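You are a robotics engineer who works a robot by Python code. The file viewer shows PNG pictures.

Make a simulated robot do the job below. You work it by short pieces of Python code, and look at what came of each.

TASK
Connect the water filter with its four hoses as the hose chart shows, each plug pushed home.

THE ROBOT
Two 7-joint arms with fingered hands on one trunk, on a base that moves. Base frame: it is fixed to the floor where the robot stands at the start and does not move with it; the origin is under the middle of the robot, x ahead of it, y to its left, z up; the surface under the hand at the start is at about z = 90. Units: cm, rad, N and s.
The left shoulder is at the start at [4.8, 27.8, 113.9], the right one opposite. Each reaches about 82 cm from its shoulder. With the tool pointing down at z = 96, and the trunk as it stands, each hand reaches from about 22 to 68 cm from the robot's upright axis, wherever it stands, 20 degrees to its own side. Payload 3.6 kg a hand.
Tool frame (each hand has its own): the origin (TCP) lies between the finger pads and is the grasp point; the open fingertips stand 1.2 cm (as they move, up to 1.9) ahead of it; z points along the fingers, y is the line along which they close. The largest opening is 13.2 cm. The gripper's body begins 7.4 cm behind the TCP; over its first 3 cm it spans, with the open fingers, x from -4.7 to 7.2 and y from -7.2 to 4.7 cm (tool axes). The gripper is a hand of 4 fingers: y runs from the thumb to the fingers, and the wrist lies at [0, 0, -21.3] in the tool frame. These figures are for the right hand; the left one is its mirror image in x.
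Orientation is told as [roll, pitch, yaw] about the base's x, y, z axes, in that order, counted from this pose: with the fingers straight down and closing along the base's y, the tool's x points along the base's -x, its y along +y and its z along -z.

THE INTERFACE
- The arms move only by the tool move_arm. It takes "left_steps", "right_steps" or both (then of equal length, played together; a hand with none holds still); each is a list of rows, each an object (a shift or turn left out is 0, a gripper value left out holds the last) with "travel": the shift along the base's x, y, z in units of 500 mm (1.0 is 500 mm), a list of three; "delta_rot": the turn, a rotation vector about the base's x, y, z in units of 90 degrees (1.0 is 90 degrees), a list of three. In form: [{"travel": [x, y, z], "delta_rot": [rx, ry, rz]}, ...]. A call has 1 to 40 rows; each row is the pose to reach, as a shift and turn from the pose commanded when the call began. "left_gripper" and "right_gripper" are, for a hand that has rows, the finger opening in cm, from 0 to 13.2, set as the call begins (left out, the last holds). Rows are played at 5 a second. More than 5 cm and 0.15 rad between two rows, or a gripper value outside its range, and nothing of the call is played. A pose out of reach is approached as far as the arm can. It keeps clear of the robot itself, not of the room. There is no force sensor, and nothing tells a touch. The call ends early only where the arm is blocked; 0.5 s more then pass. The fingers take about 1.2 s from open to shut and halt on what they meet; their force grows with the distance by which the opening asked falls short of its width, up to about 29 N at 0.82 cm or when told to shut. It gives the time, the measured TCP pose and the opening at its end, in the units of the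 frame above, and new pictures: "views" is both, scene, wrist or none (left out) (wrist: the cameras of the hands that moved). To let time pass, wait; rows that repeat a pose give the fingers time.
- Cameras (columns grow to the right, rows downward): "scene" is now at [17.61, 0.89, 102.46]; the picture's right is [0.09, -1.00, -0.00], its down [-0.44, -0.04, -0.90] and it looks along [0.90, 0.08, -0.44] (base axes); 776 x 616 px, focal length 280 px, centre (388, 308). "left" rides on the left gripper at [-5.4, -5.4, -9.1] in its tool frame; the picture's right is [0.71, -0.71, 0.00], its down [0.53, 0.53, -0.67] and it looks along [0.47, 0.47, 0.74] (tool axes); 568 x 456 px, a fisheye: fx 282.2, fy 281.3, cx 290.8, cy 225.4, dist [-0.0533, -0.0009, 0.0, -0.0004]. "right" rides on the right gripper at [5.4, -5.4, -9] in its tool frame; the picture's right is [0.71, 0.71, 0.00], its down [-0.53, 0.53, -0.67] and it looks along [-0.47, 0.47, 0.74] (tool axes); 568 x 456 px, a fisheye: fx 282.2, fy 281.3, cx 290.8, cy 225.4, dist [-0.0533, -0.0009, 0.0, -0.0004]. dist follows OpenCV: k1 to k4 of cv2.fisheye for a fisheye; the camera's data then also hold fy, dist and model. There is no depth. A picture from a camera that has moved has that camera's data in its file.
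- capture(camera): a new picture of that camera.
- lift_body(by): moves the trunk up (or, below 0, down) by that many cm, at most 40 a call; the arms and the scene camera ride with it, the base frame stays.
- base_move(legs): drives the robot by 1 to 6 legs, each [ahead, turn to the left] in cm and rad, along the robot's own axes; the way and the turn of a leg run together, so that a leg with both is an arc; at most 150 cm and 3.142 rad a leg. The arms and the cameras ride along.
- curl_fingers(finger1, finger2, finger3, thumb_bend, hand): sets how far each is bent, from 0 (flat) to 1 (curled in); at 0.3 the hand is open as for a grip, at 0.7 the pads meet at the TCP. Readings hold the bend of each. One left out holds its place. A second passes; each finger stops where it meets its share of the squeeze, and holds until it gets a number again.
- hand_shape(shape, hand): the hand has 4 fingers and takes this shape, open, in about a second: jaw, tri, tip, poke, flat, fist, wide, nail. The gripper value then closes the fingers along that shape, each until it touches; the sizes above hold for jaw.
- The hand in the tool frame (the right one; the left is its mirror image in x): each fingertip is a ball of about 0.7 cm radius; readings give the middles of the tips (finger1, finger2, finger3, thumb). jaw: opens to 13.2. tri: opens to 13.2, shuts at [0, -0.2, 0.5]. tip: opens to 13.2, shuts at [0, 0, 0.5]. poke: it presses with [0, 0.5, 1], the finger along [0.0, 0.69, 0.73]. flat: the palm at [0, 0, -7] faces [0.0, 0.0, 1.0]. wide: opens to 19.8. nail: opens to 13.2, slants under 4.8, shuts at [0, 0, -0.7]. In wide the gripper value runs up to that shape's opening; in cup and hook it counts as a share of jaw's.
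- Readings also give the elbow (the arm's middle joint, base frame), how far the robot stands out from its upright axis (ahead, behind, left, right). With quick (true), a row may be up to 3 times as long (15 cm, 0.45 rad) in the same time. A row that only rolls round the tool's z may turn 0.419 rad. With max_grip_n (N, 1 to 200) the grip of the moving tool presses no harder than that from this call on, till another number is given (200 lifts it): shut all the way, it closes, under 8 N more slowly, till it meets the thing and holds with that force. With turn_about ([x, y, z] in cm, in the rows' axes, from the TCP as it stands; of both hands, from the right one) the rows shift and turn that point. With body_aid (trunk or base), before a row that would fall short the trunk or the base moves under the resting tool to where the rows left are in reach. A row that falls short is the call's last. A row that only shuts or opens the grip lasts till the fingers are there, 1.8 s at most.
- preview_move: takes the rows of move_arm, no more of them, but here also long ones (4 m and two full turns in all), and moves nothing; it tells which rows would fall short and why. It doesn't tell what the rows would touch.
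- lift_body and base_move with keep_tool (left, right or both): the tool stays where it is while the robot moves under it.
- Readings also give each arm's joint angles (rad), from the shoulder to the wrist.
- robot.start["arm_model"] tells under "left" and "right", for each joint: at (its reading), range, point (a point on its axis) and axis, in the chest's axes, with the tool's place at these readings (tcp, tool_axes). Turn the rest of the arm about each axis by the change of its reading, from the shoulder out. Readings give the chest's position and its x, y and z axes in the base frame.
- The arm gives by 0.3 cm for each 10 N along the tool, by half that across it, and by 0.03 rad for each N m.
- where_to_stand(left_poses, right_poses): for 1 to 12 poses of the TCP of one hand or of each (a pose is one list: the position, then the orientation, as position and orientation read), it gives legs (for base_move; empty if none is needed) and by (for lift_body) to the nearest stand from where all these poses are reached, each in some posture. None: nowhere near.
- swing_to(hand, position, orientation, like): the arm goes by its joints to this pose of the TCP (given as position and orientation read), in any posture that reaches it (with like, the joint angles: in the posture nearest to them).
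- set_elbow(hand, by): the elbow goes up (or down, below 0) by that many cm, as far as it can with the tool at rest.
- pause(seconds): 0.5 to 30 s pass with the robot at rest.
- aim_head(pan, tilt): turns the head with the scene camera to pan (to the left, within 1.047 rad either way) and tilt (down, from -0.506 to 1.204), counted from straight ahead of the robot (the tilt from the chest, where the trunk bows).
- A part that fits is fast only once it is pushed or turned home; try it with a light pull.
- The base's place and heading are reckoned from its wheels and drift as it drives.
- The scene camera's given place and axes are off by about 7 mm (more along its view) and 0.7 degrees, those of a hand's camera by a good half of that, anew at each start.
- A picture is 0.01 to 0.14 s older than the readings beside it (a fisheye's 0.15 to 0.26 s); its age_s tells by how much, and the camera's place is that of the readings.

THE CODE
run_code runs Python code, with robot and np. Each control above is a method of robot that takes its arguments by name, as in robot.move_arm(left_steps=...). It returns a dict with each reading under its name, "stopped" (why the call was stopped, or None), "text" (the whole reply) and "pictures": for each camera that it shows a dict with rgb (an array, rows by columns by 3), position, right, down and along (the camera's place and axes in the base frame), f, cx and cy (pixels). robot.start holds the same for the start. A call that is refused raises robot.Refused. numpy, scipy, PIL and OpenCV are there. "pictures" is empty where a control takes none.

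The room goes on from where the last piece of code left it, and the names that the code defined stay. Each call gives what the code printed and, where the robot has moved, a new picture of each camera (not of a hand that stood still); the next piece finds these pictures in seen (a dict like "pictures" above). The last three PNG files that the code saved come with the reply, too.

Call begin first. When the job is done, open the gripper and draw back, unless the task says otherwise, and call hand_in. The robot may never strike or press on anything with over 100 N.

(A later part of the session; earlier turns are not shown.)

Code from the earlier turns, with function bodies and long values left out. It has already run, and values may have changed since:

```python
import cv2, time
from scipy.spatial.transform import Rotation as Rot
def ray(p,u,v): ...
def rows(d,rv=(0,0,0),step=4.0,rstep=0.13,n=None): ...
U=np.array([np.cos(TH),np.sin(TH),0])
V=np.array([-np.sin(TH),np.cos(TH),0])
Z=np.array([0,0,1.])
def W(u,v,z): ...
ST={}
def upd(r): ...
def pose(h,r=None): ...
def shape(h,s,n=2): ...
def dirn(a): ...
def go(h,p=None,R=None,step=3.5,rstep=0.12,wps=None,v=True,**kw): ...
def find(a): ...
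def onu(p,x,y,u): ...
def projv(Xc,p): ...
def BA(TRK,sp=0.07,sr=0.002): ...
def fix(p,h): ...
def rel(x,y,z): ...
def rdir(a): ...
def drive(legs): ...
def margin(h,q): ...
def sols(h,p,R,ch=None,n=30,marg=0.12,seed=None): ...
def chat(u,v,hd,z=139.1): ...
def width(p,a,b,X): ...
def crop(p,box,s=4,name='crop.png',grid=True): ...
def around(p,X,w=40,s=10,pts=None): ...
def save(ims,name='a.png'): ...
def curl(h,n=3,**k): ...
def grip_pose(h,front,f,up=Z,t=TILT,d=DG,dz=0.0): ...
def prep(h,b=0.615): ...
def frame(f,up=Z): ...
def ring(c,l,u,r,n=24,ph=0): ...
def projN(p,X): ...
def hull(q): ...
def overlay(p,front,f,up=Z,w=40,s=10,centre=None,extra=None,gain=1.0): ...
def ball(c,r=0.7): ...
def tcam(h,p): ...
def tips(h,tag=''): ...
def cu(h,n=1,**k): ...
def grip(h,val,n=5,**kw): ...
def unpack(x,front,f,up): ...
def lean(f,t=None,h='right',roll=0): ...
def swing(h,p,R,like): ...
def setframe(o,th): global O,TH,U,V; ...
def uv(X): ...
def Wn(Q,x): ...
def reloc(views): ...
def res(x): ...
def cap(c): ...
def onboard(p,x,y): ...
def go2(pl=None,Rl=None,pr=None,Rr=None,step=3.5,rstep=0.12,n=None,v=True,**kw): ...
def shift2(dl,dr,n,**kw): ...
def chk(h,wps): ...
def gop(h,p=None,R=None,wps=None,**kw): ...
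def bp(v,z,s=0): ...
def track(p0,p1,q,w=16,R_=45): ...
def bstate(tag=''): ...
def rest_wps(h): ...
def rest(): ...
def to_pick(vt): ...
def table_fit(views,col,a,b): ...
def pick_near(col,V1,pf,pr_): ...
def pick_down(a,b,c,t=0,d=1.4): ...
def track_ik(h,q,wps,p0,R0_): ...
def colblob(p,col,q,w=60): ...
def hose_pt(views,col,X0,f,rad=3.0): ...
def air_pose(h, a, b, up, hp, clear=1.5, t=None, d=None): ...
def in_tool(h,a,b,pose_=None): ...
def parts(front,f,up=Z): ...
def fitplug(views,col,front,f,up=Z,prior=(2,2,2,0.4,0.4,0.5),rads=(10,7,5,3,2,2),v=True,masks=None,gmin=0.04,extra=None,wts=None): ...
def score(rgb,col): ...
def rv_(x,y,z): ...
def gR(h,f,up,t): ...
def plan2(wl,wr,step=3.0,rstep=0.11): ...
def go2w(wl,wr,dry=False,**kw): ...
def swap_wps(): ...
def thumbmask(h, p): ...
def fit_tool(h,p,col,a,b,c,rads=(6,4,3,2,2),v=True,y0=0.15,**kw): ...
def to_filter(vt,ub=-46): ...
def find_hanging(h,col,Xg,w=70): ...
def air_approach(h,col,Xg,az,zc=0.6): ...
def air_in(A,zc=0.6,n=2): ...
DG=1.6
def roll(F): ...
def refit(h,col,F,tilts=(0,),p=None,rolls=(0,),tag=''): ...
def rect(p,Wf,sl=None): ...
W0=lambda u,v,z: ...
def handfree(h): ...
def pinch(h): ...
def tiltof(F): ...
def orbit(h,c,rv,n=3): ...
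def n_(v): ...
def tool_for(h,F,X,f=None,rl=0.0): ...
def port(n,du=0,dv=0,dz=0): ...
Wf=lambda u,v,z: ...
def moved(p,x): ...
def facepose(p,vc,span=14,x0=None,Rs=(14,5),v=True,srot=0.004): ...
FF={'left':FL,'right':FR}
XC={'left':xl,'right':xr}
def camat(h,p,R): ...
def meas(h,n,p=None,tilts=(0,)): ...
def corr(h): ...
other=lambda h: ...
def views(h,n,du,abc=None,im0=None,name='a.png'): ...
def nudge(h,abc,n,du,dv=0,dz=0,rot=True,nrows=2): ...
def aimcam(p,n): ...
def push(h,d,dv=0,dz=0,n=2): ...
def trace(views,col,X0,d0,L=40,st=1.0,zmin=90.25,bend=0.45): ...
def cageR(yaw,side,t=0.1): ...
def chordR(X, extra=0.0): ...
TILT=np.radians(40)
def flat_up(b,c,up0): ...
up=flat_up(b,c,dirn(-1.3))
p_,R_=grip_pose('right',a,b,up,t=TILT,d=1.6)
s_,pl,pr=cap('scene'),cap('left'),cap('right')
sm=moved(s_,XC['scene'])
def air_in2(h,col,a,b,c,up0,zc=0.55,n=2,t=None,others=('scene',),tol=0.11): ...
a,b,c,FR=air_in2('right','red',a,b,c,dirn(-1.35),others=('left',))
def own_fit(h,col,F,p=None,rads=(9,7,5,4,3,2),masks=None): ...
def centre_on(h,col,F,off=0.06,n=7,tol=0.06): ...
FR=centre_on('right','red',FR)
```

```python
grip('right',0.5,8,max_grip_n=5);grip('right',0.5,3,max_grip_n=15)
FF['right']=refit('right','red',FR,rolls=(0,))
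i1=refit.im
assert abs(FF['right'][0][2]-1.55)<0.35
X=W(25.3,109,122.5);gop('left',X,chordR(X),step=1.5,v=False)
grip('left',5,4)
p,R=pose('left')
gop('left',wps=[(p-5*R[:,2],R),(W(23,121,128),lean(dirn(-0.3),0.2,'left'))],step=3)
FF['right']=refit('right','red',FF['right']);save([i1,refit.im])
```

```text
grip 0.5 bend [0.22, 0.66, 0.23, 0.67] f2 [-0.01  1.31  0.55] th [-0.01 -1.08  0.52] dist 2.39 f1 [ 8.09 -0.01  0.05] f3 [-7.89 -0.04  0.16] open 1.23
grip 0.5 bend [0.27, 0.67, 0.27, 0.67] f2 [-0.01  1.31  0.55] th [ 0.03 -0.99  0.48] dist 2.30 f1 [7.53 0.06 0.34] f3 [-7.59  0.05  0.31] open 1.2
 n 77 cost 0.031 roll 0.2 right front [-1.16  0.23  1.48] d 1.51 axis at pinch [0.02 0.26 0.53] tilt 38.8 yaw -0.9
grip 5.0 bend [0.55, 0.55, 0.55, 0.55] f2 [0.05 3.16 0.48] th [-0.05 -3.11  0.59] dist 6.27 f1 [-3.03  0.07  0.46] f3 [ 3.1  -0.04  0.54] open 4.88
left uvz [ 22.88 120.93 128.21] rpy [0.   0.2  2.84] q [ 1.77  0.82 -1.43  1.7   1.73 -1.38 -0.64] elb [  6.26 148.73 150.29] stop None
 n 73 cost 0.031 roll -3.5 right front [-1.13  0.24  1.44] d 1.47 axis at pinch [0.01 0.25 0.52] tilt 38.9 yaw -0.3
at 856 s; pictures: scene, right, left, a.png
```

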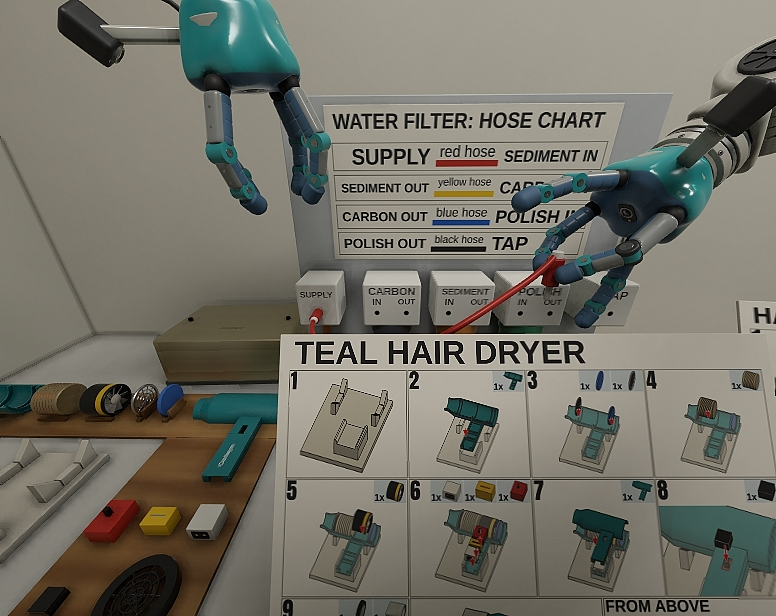

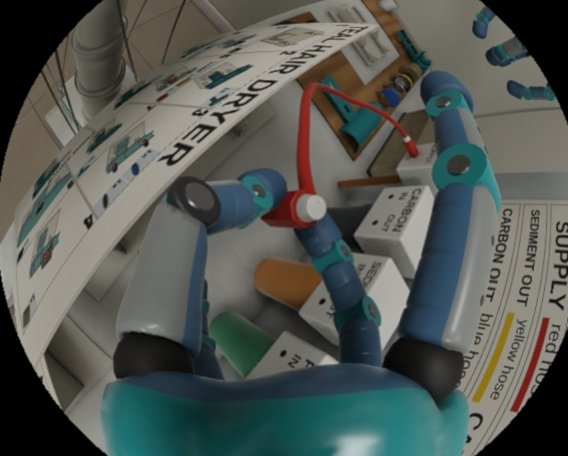

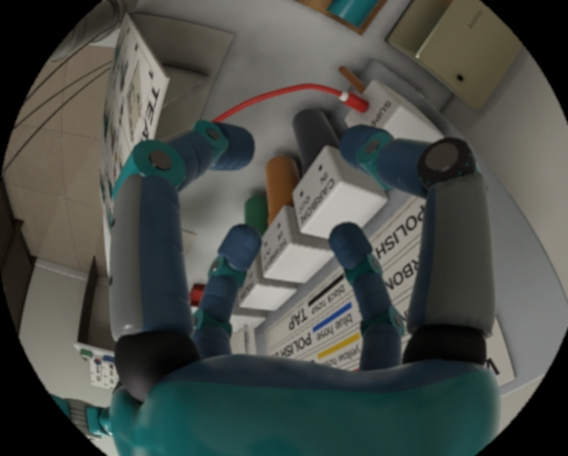

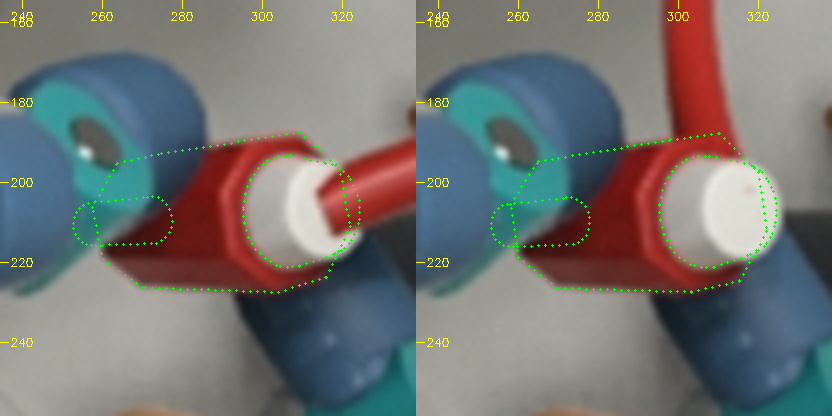

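```python
LS=1.6
def refit(h,col,F,tilts=(0,),p=None,rolls=(0,),tag=''):
    p=cap(h) if p is None else p;best=None;c0=np.array([0,0.1,0.5]);sg=1 if h=='left' else -1
    t=np.array(ST[h+'_fingertips']);y0=(t[1][1]+t[3][1])/2+(0.09 if h=='right' else -0.02)
    if np.linalg.norm(t[1]-t[3])<1.6: raise RuntimeError('plug lost '+h)
    for dt in tilts:
      for dr_ in rolls:
        rot=Rot.from_rotvec([0,-dt*sg,0])
        def extra(a,b,c):
            s=-a[0]/b[0];return [((a+s*b)[1]-y0)/0.05]
        try: out=fitplug([tcam(h,p)],col,c0+rot.apply(F[0]-c0),rot.apply(F[1]),rot.apply(Rot.from_rotvec(F[1]*dr_).apply(F[2])),rads=(7,5,4,3,2,2),gmin=0.02,masks=[thumbmask(h,p)],extra=extra,v=False)
        except Exception as e: continue
        sc=fitplug.cost+3.0/len(fitplug.ob)
        if best is None or sc<best[0]: best=(sc,out,len(fitplug.ob),fitplug.cost)
    print(tag,'n',best[2],'cost %.3f'%best[3],'roll',roll(best[1]),end=' ');in_tool(h,best[1][0],best[1][1],(np.zeros(3),np.eye(3)))
    refit.im=overlay(tcam(h,p),*best[1],centre=c0,s=4,w=52,gain=1.3);refit.p=p
    if best[2]<35: raise RuntimeError('plug not seen')
    return best[1]
F=FF['right'];p0,R0r=pose('right');p1,R1=tool_for('right',F,port('sedIN',-4,-1,11))
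Rm=Rot.from_rotvec(Rot.from_matrix(R1@R0r.T).as_rotvec()*0.5).as_matrix()@R0r
gop('right',wps=[(W(23,97,122),Rm),(p1,R1)],rstep=0.14)
cu('right',1,finger1=0,finger3=0)
F=FF['right']=refit('right','red',F)
FLo=(np.array([1.1,0.1,1.5]),n_([0.8,0,0.6]),None)
go2w([tool_for('left',FLo,port('sup',-4,1,11),dirn(-0.1)),tool_for('left',FLo,port('sup',-3.5,0,5),dirn(-0.12))],[tool_for('right',F,port('sedIN',-2.8,0,5)),tool_for('right',F,port('sedIN',-2.5,0,0))],step=2)
upd(robot.pause(seconds=0.5))
XC['right']=np.zeros(6);XC['left']=np.zeros(6)
a,b,c,tip=meas('right','sedIN');views('right','sedIN',tip[0],(a,b,c),refit.im)
```

```text
right uvz [ 28.17 100.19 121.46] rpy [-0.   -0.68  0.01] q [ 1.83  0.74 -1.77  1.89  1.06 -1.12  0.17] elb [  7.44  74.79 150.02] stop None
{'finger1': 0, 'finger3': 0} bend [0.07, 0.67, 0.07, 0.67] f2 [-0.01  1.31  0.55] th [ 0.03 -0.99  0.48] dist 2.30 f1 [ 9.46 -0.06 -0.81] f3 [-9.49  0.01 -0.91] open 8.09
 n 81 cost 0.028 roll -3.5 right front [-1.12  0.22  1.44] d 1.47 axis at pinch [0.02 0.23 0.52] tilt 39.1 yaw -0.3
left uvz [ 28.75 122.32 115.45] rpy [-0.    0.64  3.02] q [ 1.57  0.79 -1.64  1.86  0.91 -1.08 -0.04] elb [  7.21 149.57 142.76] stop None
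right uvz [ 29.85 101.24 110.39] rpy [ 0.   -0.69  0.01] q [ 1.64  0.58 -1.86  1.72  0.83 -1.04  0.29] elb [  9.83  77.57 142.6 ] stop None
   n 75 cost 0.047 roll -3.9 right front [-1.05  0.16  1.34] d 1.34 axis at pinch [-0.01  0.16  0.49] tilt 39.2 yaw -0.3
face n 95 inl 93 med 0.27 shift uvz [0.185, -0.0, -0.039] rot [-0.0017, -0.0005, 0.0013]
=> right sedIN stem tip du,dv,dz [-0.952, 0.011, 0.01] yaw 0.0 pitch 0.1 clock 863.6
at 864 s; pictures: scene, right, left, a.png
```

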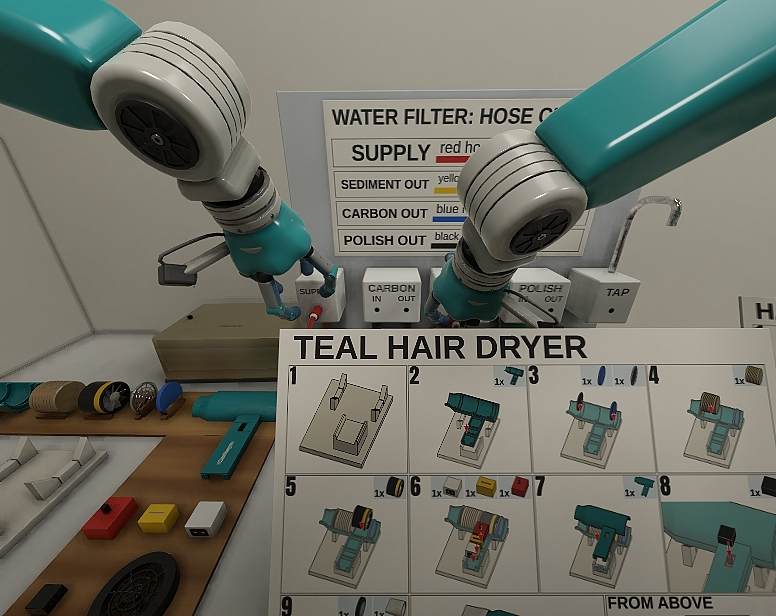

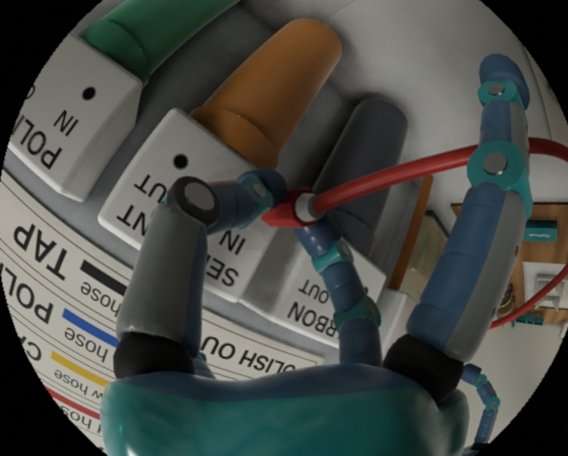

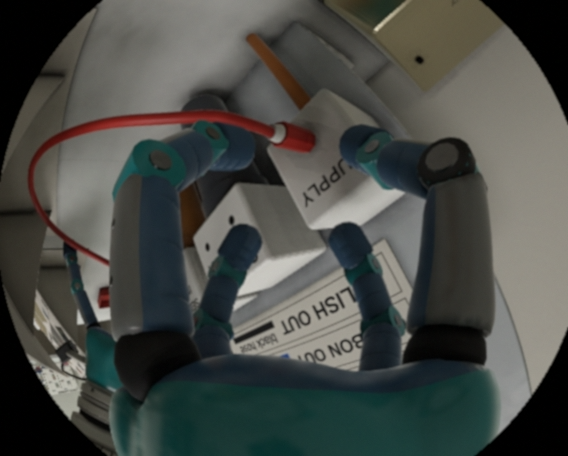

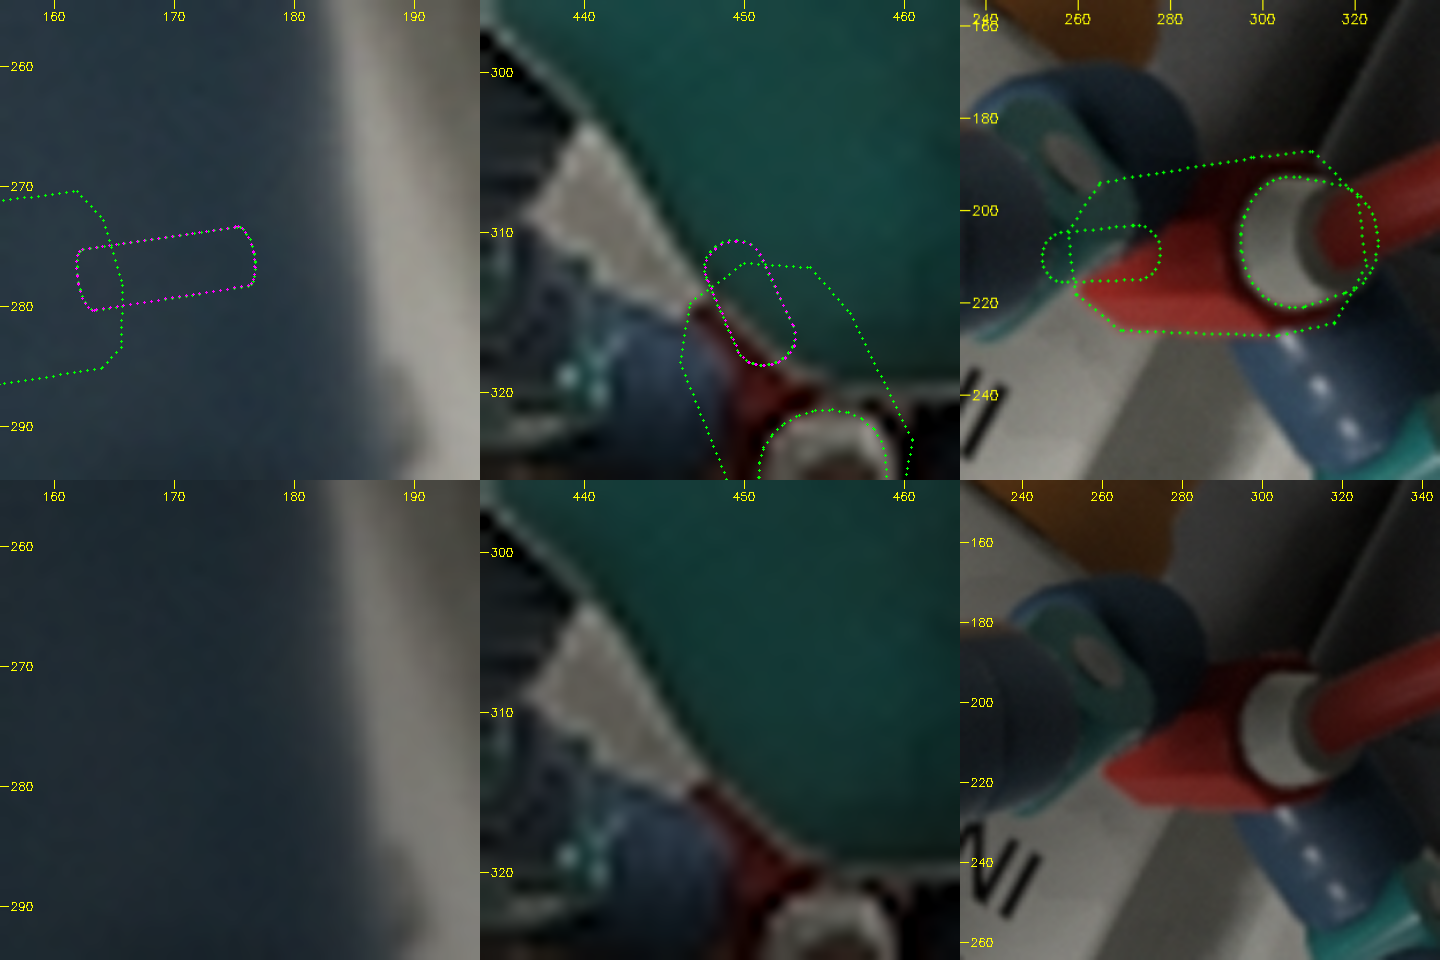

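```python
cu('left',1,finger1=0.0,finger2=0.6)
nudge('right',(a,b,c),'sedIN',-0.3,nrows=2);upd(robot.pause(seconds=0.5))
a,b,c,tip=meas('right','sedIN');views('right','sedIN',tip[0],(a,b,c),refit.im)
```

```text
{'finger1': 0.0, 'finger2': 0.6} bend [0.43, 0.59, 0.55, 0.55] f2 [-0.03  2.4   0.55] th [-0.02 -3.21  0.54] dist 5.61 f1 [-5.08 -0.01  0.72] f3 [ 3.1  -0.04  0.54] open 4.49
   n 77 cost 0.044 roll -3.9 right front [-1.03  0.15  1.31] d 1.31 axis at pinch [-0.01  0.15  0.48] tilt 39.3 yaw -0.2
face n 94 inl 89 med 0.27 shift uvz [0.106, 0.097, -0.036] rot [-0.0006, -0.0, 0.0]
=> right sedIN stem tip du,dv,dz [-0.342, -0.011, 0.061] yaw 0.2 pitch 0.0 clock 866.5
at 866 s; pictures: scene, right, left, a.png
```

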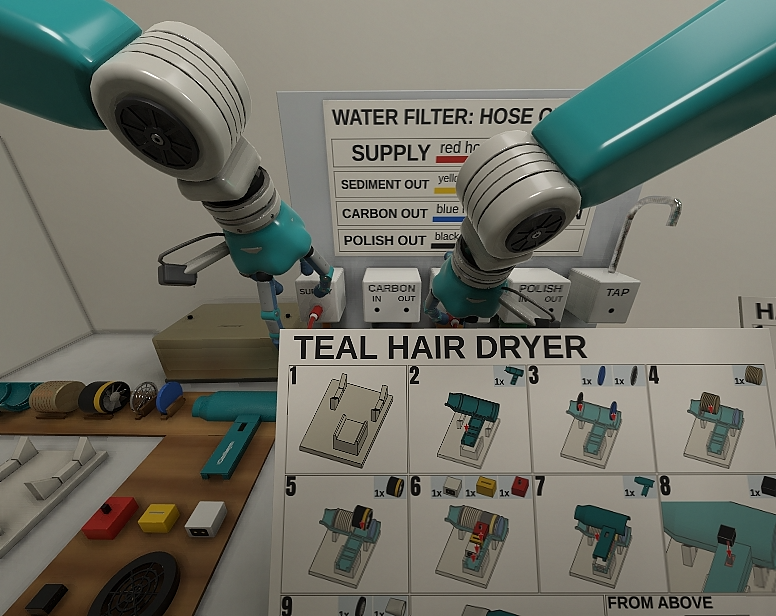

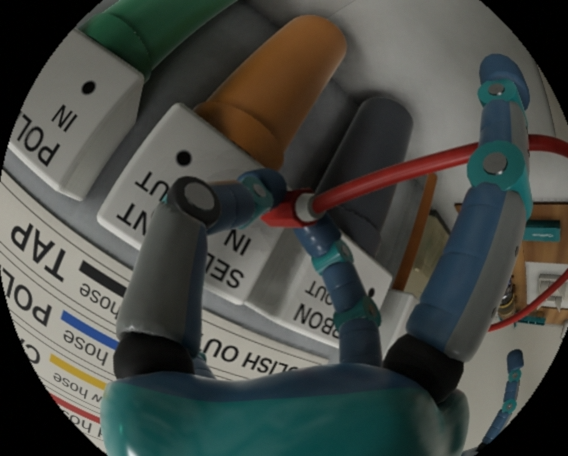

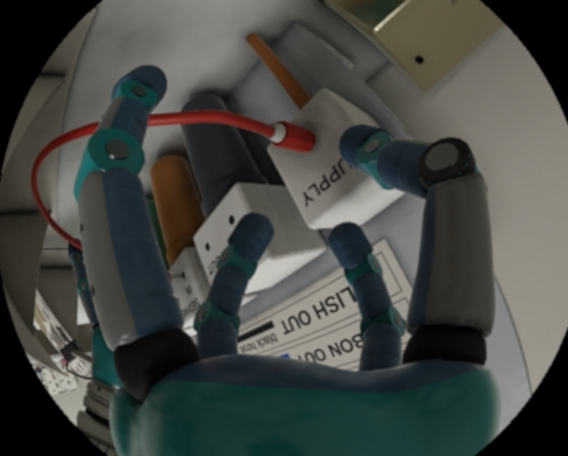

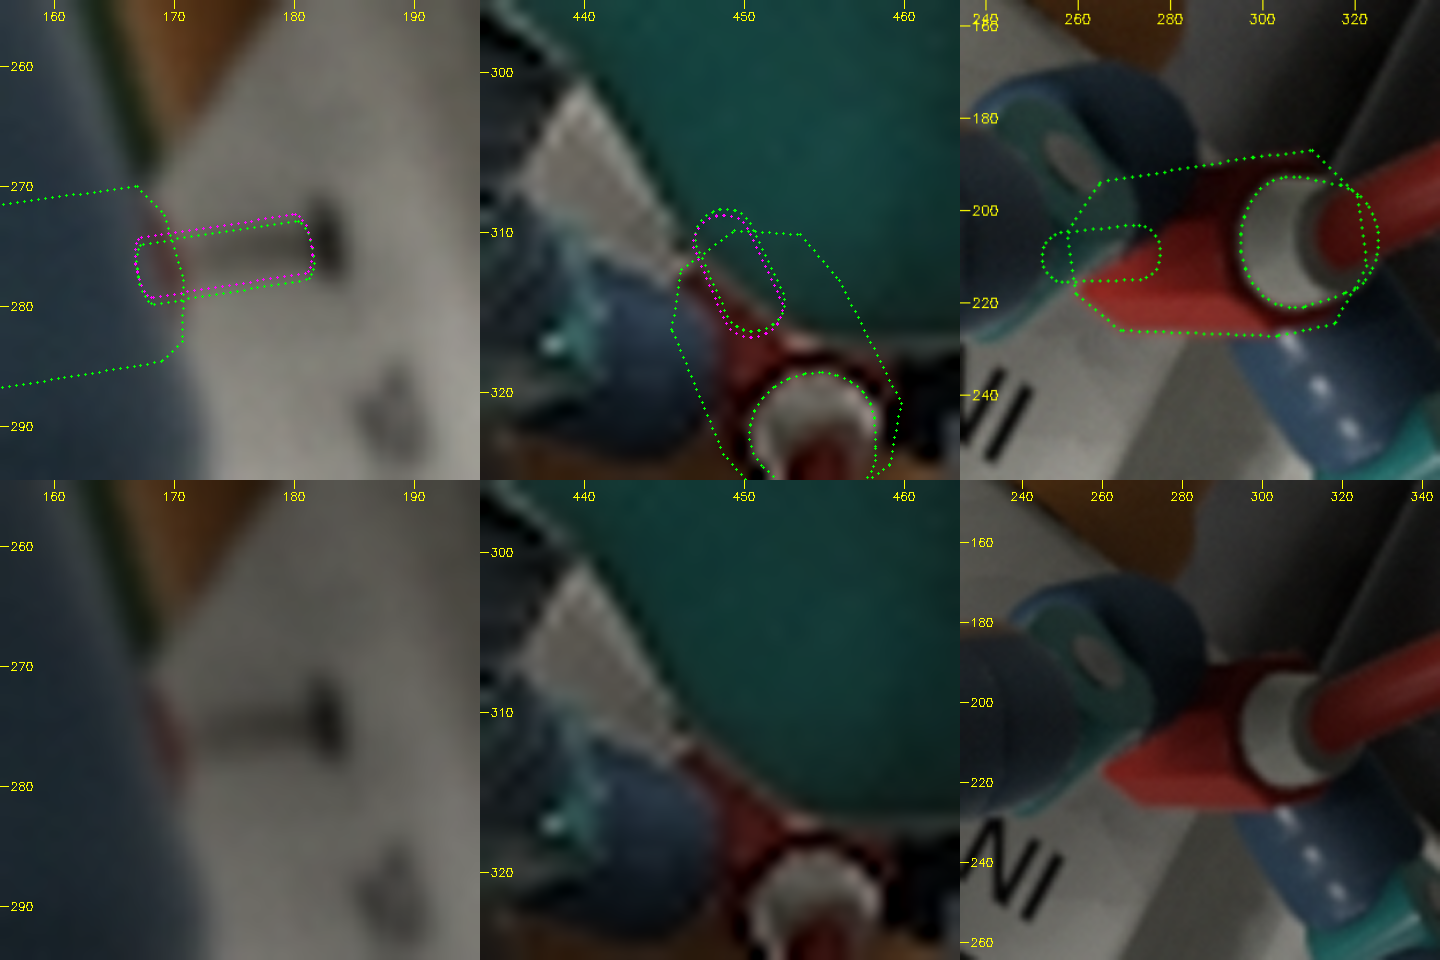

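```python
def feed(h,n,tip,upto=1.5,maxlag=1.45,st=0.45):
    cmd=tip[0];first=True;b=U
    for i in range(12):
        # lateral correction of the pinch point
        cv=-(tip[1]-3*(b@V)*(tip[0]>0.2));cz=-(tip[2]-3*b[2]*(tip[0]>0.2))
        cv,cz=[float(np.clip(0.7*x,-0.12,0.12)) if abs(x)>0.04 else 0 for x in(cv,cz)]
        d=st if tip[0]<0.9 else 0.35
        if tip[0]<-0.15: d=0.25-tip[0]
        upd(robot.move_arm(**{h+'_steps':rows(d*U+cv*V+cz*Z,n=2)}));upd(robot.pause(seconds=0.5));cmd+=d
        a,b,c,tip=meas(h,n);lag=cmd-tip[0];print('   cmd %.2f lag %.2f'%(cmd,lag))
        if tip[0]>=upto: return a,b,c,tip,lag
        if (tip[0]<0.3 and lag>0.45) or lag>maxlag or abs(b[2])>0.15 or abs(b@V)>0.15: print('NOT GOING');return a,b,c,tip,lag
    return a,b,c,tip,lag
a,b,c,tip,lag=feed('right','sedIN',tip)
views('right','sedIN',tip[0],(a,b,c),refit.im)
```

```text
n 68 cost 0.093 roll -7.4 right front [-1.11  0.22  1.39] d 1.43 axis at pinch [-0.02  0.15  0.46] tilt 40.5 yaw 2.9
face n 89 inl 83 med 0.27 shift uvz [-0.009, 0.047, -0.041] rot [0.0012, 0.0, 0.0019]
=> right sedIN stem tip du,dv,dz [0.396, 0.166, -0.107] yaw 3.2 pitch -1.3 clock 867.9
   cmd 0.25 lag -0.15
   n 73 cost 0.085 roll -5.4 right front [-1.05  0.17  1.34] d 1.35 axis at pinch [-0.03  0.12  0.46] tilt 41.0 yaw 2.1
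face n 90 inl 84 med 0.30 shift uvz [-0.082, 0.018, -0.027] rot [-0.0015, -0.0002, 0.002]
=> right sedIN stem tip du,dv,dz [0.548, 0.094, -0.105] yaw 2.5 pitch -1.8 clock 869.2
   cmd 0.70 lag 0.15
   n 70 cost 0.090 roll -4.5 right front [-1.01  0.12  1.31] d 1.29 axis at pinch [-0.04  0.08  0.45] tilt 41.5 yaw 1.8
face n 89 inl 83 med 0.28 shift uvz [0.022, 0.147, -0.064] rot [-0.0005, 0.0001, 0.0008]
=> right sedIN stem tip du,dv,dz [0.931, 0.048, -0.088] yaw 2.1 pitch -2.3 clock 870.7
   cmd 1.15 lag 0.22
   n 75 cost 0.083 roll -4.9 right front [-1.04  0.16  1.31] d 1.32 axis at pinch [-0.03  0.13  0.46] tilt 40.1 yaw 1.5
face n 86 inl 80 med 0.27 shift uvz [0.001, 0.126, 0.052] rot [0.0008, 0.0002, 0.0018]
=> right sedIN stem tip du,dv,dz [1.092, 0.107, -0.095] yaw 1.9 pitch -1.1 clock 871.9
   cmd 1.50 lag 0.41
   n 81 cost 0.041 roll -3.5 right front [-0.96  0.09  1.22] d 1.20 axis at pinch [-0.02  0.13  0.48] tilt 38.4 yaw -2.0
face n 88 inl 81 med 0.31 shift uvz [0.045, 0.109, -0.058] rot [0.0008, 0.0001, 0.0006]
=> right sedIN stem tip du,dv,dz [1.118, -0.038, 0.002] yaw -1.6 pitch 0.4 clock 872.9
   cmd 1.85 lag 0.73
   n 82 cost 0.046 roll -3.1 right front [-0.99  0.13  1.27] d 1.25 axis at pinch [-0.01  0.17  0.49] tilt 38.5 yaw -1.6
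face n 82 inl 78 med 0.27 shift uvz [0.034, 0.179, 0.017] rot [0.0002, 0.0, 0.0014]
=> right sedIN stem tip du,dv,dz [1.595, -0.012, -0.015] yaw -1.3 pitch 0.4 clock 874.2
   cmd 2.20 lag 0.60
at 874 s; pictures: scene, right, left, a.png
```

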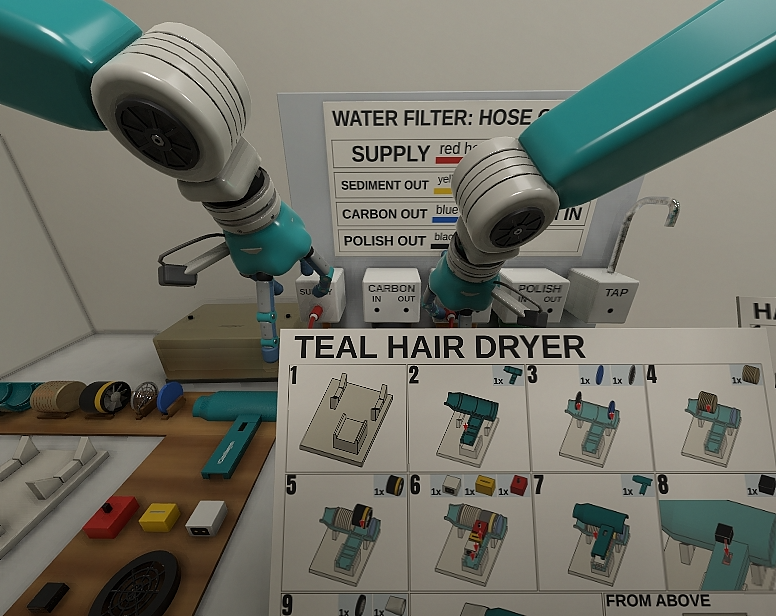

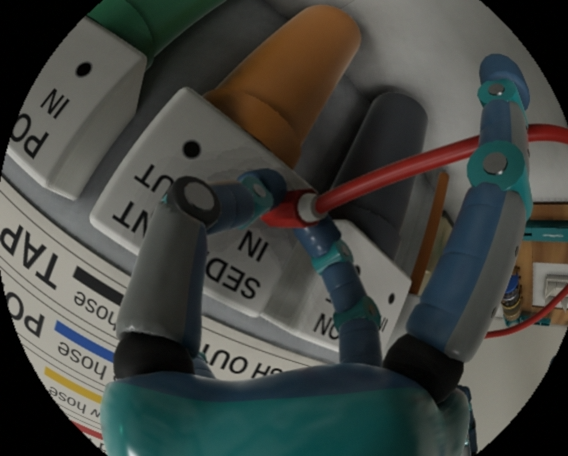

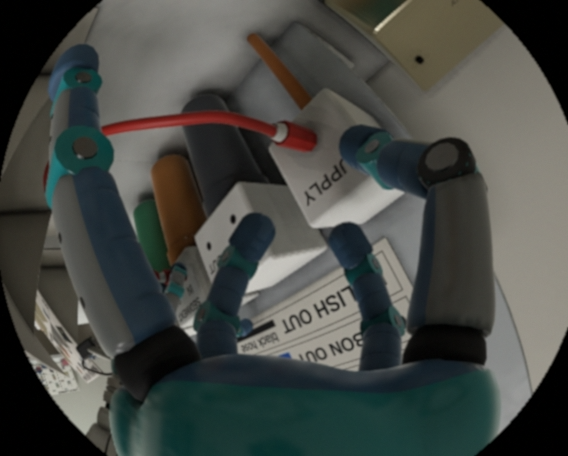

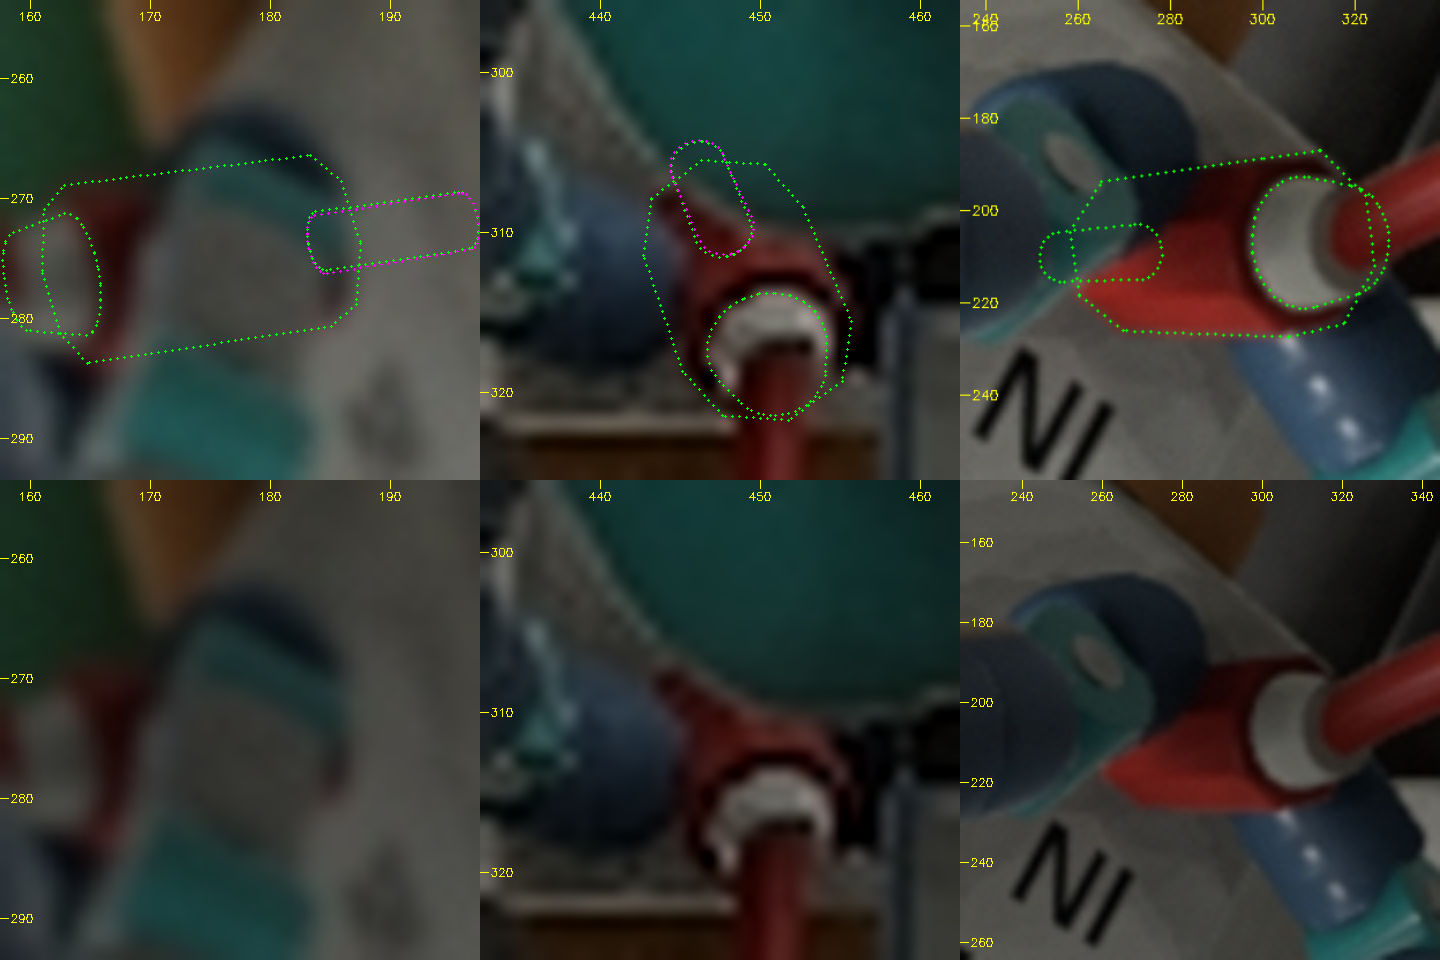

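```python
def seat(h,n,lag):
    push(h,0.2);t1=meas(h,n)[3]
    push(h,-(lag+0.2)-0.45,n=3);t2=meas(h,n)[3]
    push(h,0.4);print('SEAT',n,'pushed %.2f pulled %.2f'%(t1[0],t2[0]));return t2[0]
assert seat('right','sedIN',lag)>1.48
cu('right',1,finger2=0.6,thumb_bend=0.6)
p,R=pose('right');pl_,Rl_=pose('left')
go2w([(pl_+2*Z,Rl_),(pl_-1*U+8*Z,Rl_),(pl_-4*U+16*Z+3*V,Rl_)],[(p-1.0*U+2*Z-0.3*V,R),(p-3*U+8*Z-1*V,R),(p-6*U+20*Z-4*V,R)])
```

```text
moved [0.234, -0.07, -0.02] f2 [0.05, 1.24, 0.34] th [0.03, -0.99, 0.48] None
   n 83 cost 0.047 roll -4.8 right front [-0.99  0.16  1.23] d 1.23 axis at pinch [-0.02  0.18  0.48] tilt 37.9 yaw -0.8
face n 80 inl 77 med 0.28 shift uvz [0.067, 0.157, 0.008] rot [-0.0011, -0.0001, 0.0004]
=> right sedIN stem tip du,dv,dz [1.634, 0.046, 0.005] yaw -0.4 pitch 1.0 clock 875.2
moved [-0.329, -0.025, 0.08] f2 [-0.03, 1.29, 0.47] th [0.03, -0.99, 0.48] None
   n 77 cost 0.050 roll -3.9 right front [-1.08  0.15  1.37] d 1.38 axis at pinch [-0.    0.17  0.5 ] tilt 39.2 yaw -0.7
face n 84 inl 80 med 0.28 shift uvz [0.112, 0.017, 0.039] rot [-0.0001, 0.0002, 0.0011]
=> right sedIN stem tip du,dv,dz [1.601, -0.027, 0.002] yaw -0.4 pitch 0.3 clock 876.6
moved [0.183, -0.013, -0.11] f2 [-0.03, 1.29, 0.47] th [0.03, -0.99, 0.48] None
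SEAT sedIN pushed 1.63 pulled 1.60
{'finger2': 0.6, 'thumb_bend': 0.6} bend [0.03, 0.62, 0.02, 0.59] f2 [-0.02  1.99  0.36] th [ 0.   -2.32  0.51] dist 4.31 f1 [ 9.81 -0.03 -1.08] f3 [-9.78 -0.03 -1.11] open 8.65
left uvz [ 24.65 125.23 131.35] rpy [-0.    0.64  3.02] q [ 1.82  1.04 -1.49  2.05  1.29 -1.23 -0.2 ] elb [  2.12 153.64 152.17] stop None
right uvz [ 26.45  97.01 130.46] rpy [-0.   -0.69  0.01] q [ 1.98  0.93 -1.7   2.    1.25 -1.17  0.03] elb [  3.67  70.47 155.3 ] stop None
at 881 s; pictures: scene, right, left
```

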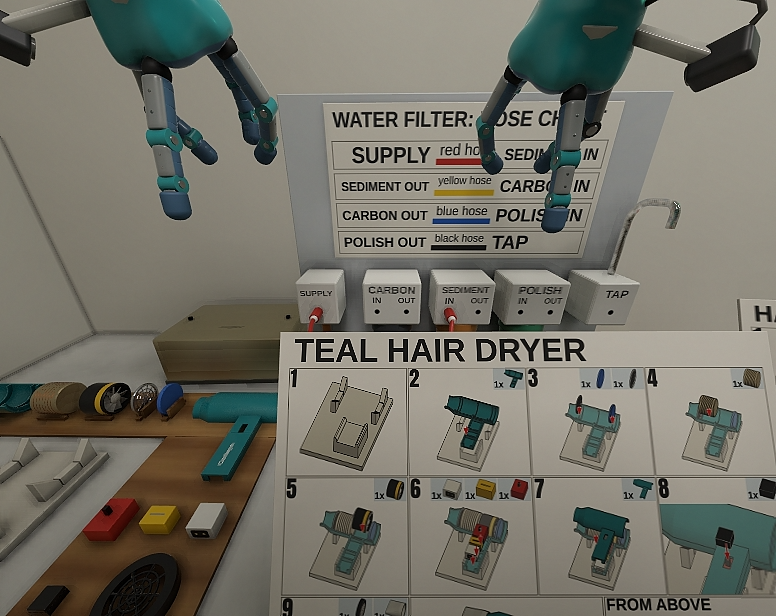

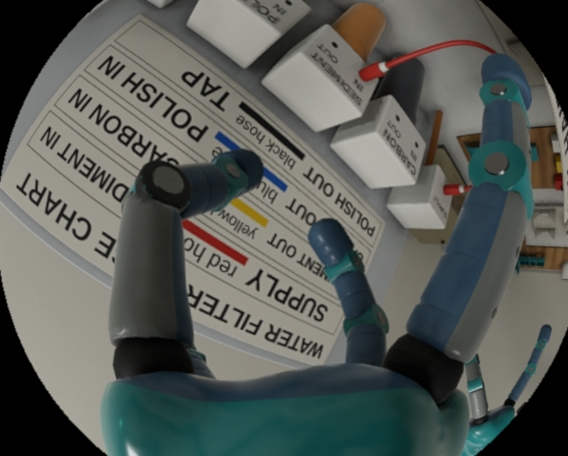

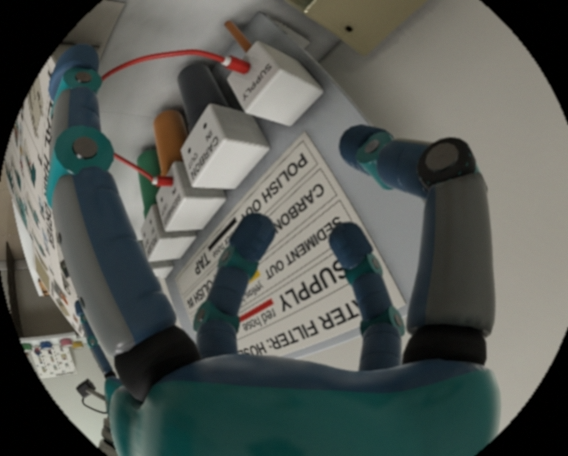

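```python
shape('left','tip',1)
upd(robot.move_arm(left_steps=rows([0,0,0],n=2),right_steps=rows([0,0,0],n=2),left_gripper=4,right_gripper=4))
go2w([(W(24,126,129),lean(U,0.0,'left'))],[(W(24,96,129),lean(U,0.0,'right'))])
upd(robot.pause(seconds=0.6))
pl,pr=cap('left'),cap('right')
plm=moved(pl,facepose(pl,112,span=16));prm=moved(pr,facepose(pr,96,span=22))
P=trace([plm,prm],'red',port('sup',-3.1),-U,L=37)
for i,x in enumerate(P):
    if i%3==0: print(i,uv(x))
ims=[]
for p in(plm,prm):
    im=p['rgb'].copy()
    for q in projN(p,P): cv2.circle(im,tuple((q+.5).astype(int)),1,(0,255,0),-1)
    ims.append(im)
save(ims)
```

```text
left uvz [ 24.11 126.15 129.03] rpy [-0.    0.    3.14] q [ 1.79  0.83 -1.48  1.48  1.91 -1.54 -0.59] elb [  5.59 148.34 150.43] stop None
right uvz [ 24.15  95.95 128.8 ] rpy [-0.  0. -0.] q [ 1.88  0.81 -1.6   1.49  2.   -1.47 -0.57] elb [  6.    73.52 152.45] stop None
face n 43 inl 43 med 0.22 shift uvz [-0.058, 0.12, -0.053] rot [-0.0001, -0.0, 0.0002]
face n 261 inl 261 med 0.08 shift uvz [-0.157, 0.085, -0.1] rot [-0.0016, 0.0003, 0.0027]
0 [ 30.9  121.92 109.99]
3 [ 27.96 121.65 109.58]
6 [ 25.36 120.51 108.66]
9 [ 23.09 118.78 107.75]
12 [ 21.14 116.73 106.73]
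15 [ 19.71 114.32 105.7 ]
18 [ 18.78 111.58 104.92]
21 [ 18.89 108.67 104.26]
24 [ 19.94 105.93 104.5 ]
27 [ 21.9  103.8  105.25]
30 [ 24.41 102.52 106.23]
33 [ 27.05 101.95 107.55]
36 [ 29.7  101.5  108.87]
at 888 s; pictures: scene, right, left, a.png
```

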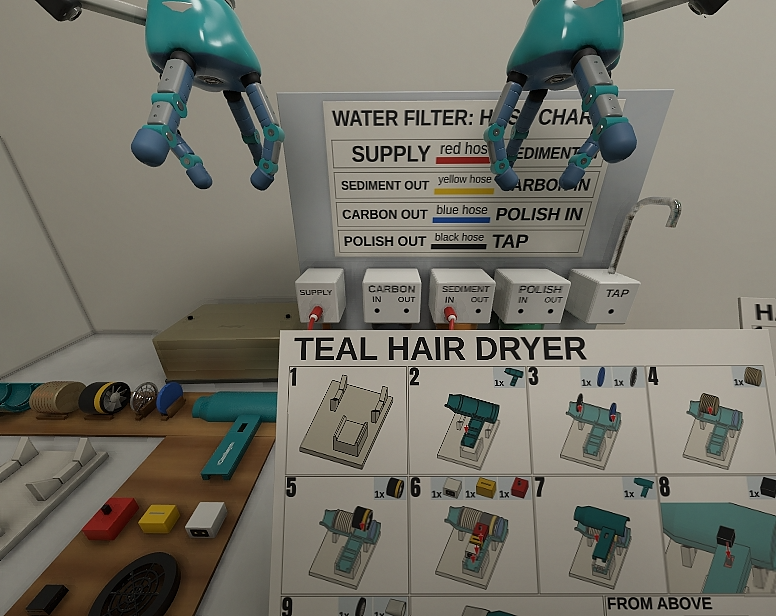

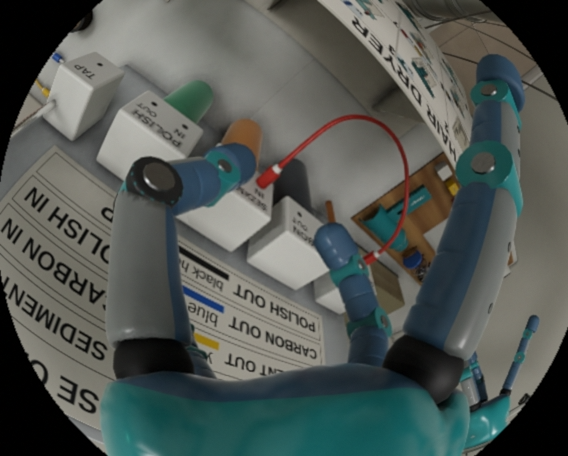

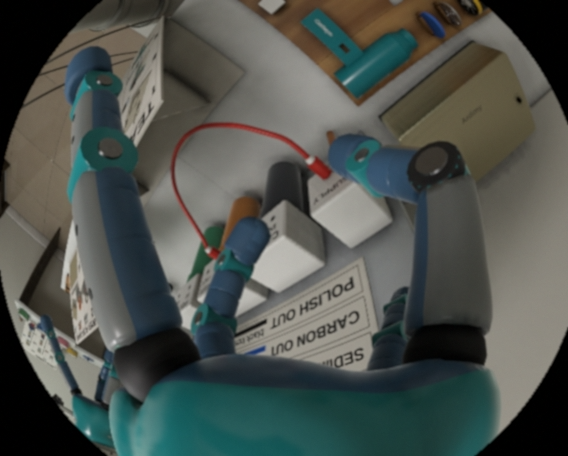

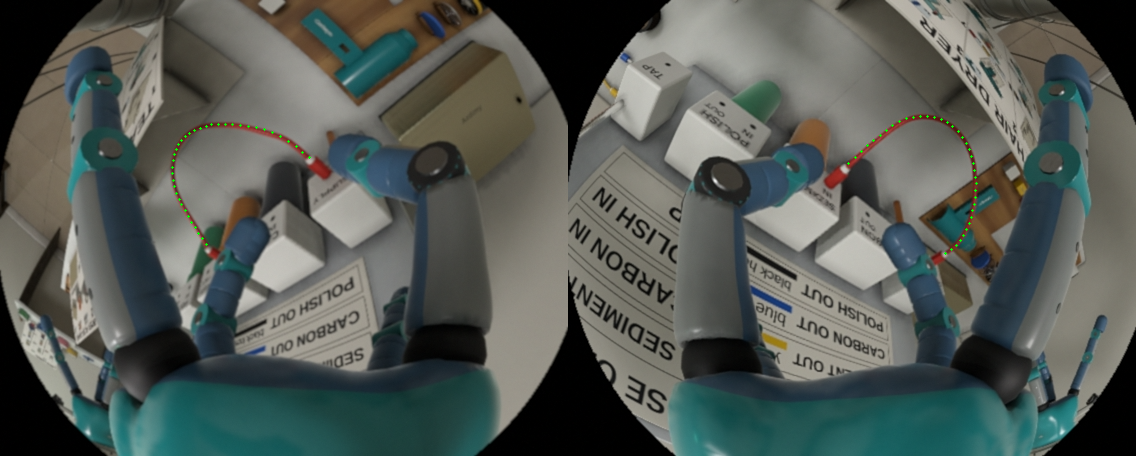

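```python
import linecache
ks=sorted([k for k in linecache.cache if k.startswith('code') and k[4:].isdigit()],key=lambda k:int(k[4:]))
print(len(ks))
hit=[int(k[4:]) for k in ks if 'pick_down(' in ''.join(linecache.getlines(k)) or 'to_pick(' in ''.join(linecache.getlines(k))]
print(hit)
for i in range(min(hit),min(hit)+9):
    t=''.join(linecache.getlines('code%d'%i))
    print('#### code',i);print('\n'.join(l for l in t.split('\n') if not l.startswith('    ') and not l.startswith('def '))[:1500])
```

```text
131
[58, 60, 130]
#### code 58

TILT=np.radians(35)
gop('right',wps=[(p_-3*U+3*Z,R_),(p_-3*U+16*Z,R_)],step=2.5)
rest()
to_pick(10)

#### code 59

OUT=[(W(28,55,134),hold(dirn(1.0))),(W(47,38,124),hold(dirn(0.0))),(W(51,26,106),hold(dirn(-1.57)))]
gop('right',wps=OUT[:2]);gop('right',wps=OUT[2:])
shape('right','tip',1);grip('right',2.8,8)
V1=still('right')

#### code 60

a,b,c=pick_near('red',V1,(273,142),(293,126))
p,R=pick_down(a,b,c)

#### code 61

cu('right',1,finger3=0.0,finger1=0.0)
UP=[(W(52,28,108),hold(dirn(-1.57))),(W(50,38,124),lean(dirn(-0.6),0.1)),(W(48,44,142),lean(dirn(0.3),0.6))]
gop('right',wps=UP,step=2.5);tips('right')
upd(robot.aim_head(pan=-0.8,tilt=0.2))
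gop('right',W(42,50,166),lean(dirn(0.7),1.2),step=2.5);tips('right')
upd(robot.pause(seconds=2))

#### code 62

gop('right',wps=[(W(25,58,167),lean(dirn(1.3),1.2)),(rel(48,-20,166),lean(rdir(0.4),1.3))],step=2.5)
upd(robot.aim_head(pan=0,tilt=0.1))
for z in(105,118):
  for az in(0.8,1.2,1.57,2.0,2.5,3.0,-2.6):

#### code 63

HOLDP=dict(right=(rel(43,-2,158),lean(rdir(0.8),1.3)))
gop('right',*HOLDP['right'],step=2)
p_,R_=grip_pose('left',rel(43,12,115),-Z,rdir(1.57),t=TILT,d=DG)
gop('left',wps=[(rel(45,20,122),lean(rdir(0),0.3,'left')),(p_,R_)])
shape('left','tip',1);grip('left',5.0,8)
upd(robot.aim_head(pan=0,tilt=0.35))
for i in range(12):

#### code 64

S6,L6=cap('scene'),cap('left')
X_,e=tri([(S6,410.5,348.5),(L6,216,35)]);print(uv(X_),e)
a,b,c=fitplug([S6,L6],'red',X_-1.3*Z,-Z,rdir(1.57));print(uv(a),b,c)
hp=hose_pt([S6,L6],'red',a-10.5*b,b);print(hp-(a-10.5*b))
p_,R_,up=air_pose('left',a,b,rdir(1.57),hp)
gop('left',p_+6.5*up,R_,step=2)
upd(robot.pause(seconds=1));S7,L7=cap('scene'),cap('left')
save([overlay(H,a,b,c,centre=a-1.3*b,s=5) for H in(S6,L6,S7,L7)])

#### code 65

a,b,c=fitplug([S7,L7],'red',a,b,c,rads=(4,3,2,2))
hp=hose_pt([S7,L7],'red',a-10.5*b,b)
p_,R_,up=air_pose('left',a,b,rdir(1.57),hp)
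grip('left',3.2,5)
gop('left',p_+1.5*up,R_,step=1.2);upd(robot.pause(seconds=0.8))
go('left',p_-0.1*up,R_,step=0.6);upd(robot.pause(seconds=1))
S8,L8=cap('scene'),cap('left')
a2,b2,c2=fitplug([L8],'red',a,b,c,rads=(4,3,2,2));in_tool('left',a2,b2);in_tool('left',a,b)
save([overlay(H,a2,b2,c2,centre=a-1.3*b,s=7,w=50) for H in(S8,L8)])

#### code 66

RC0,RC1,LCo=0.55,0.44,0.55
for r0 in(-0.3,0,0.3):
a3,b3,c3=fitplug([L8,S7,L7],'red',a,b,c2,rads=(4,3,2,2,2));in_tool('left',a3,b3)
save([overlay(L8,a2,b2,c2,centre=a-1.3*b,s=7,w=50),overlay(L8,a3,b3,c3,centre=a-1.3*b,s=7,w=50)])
at 888 s; pictures: none, as the robot has not moved
```

```python
s_=cap('scene');sm=moved(s_,XC['scene'])
def onplane(p,q,X0,n): o,d=ray(p,*q);return o+d*((X0-o)@n)/(d@n)
t,R=pose('right')
pts=[t+R@np.array([0,y,z]) for y in(0,2,4,5,6,7) for z in(0,-2,-4,-6,-8,-10)]
im=around(sm,t+R@[0,2,-5],70,6,pts=pts);save([im]);tips('right')
```

```text
bend [0.05, 0.58, 0.06, 0.58] f2 [0.04 2.71 0.5 ] th [ 0.05 -2.71  0.45] dist 5.42 f1 [ 9.58  0.04 -0.98] f3 [-9.6  -0.06 -0.85] open 3.93
at 888 s; pictures: a.png
```

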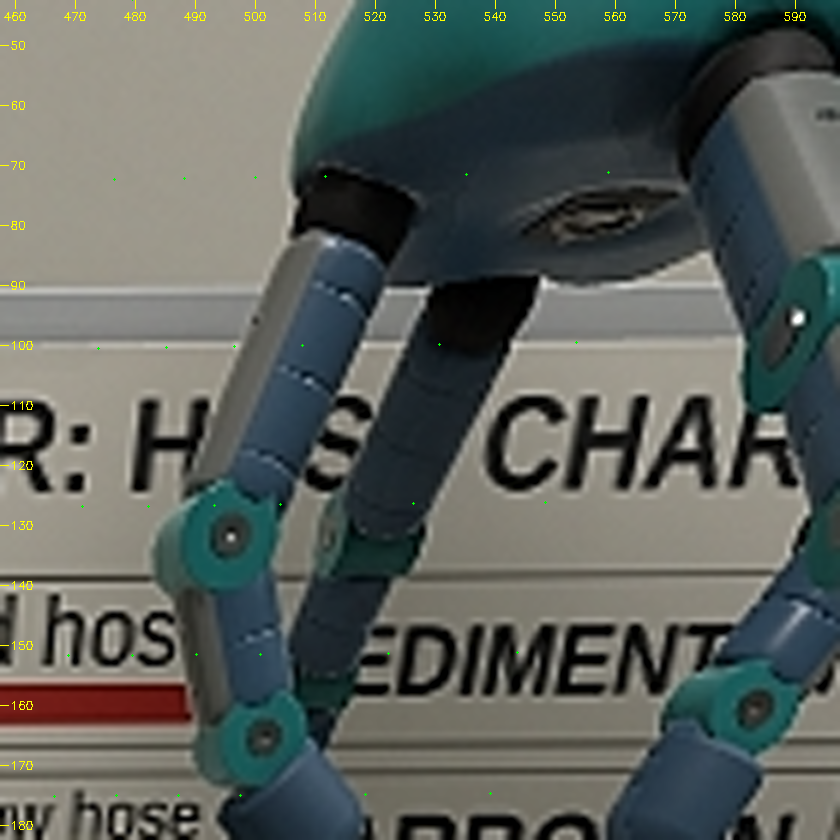

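```python
TILT=np.radians(35)
rest()
to_pick(10)
print(ST['trunk travel left (down, up)'],ST['chest position'])
```

```text
left uvz [ 19.74 136.64 140.05] rpy [0.   0.61 3.16] q [ 1.95  1.42 -1.4   2.14  1.58 -1.37 -0.39] elb [ -7.17 161.65 154.56] stop None
right uvz [ 20.2   84.75 140.04] rpy [ 0.   -0.61  0.01] q [ 2.1   1.42 -1.58  2.14  1.61 -1.29 -0.39] elb [ -7.12  59.69 156.26] stop None
base None [-32.64 110.05   0.01]
base None [-26.01 111.22   1.77]
base None [-22.63  74.29   1.56]
base None [-23.21  10.69   1.57]
[-65.4, 2.2] [12.52, -10.81, 137.75]
at 904 s; pictures: scene, right, left
```

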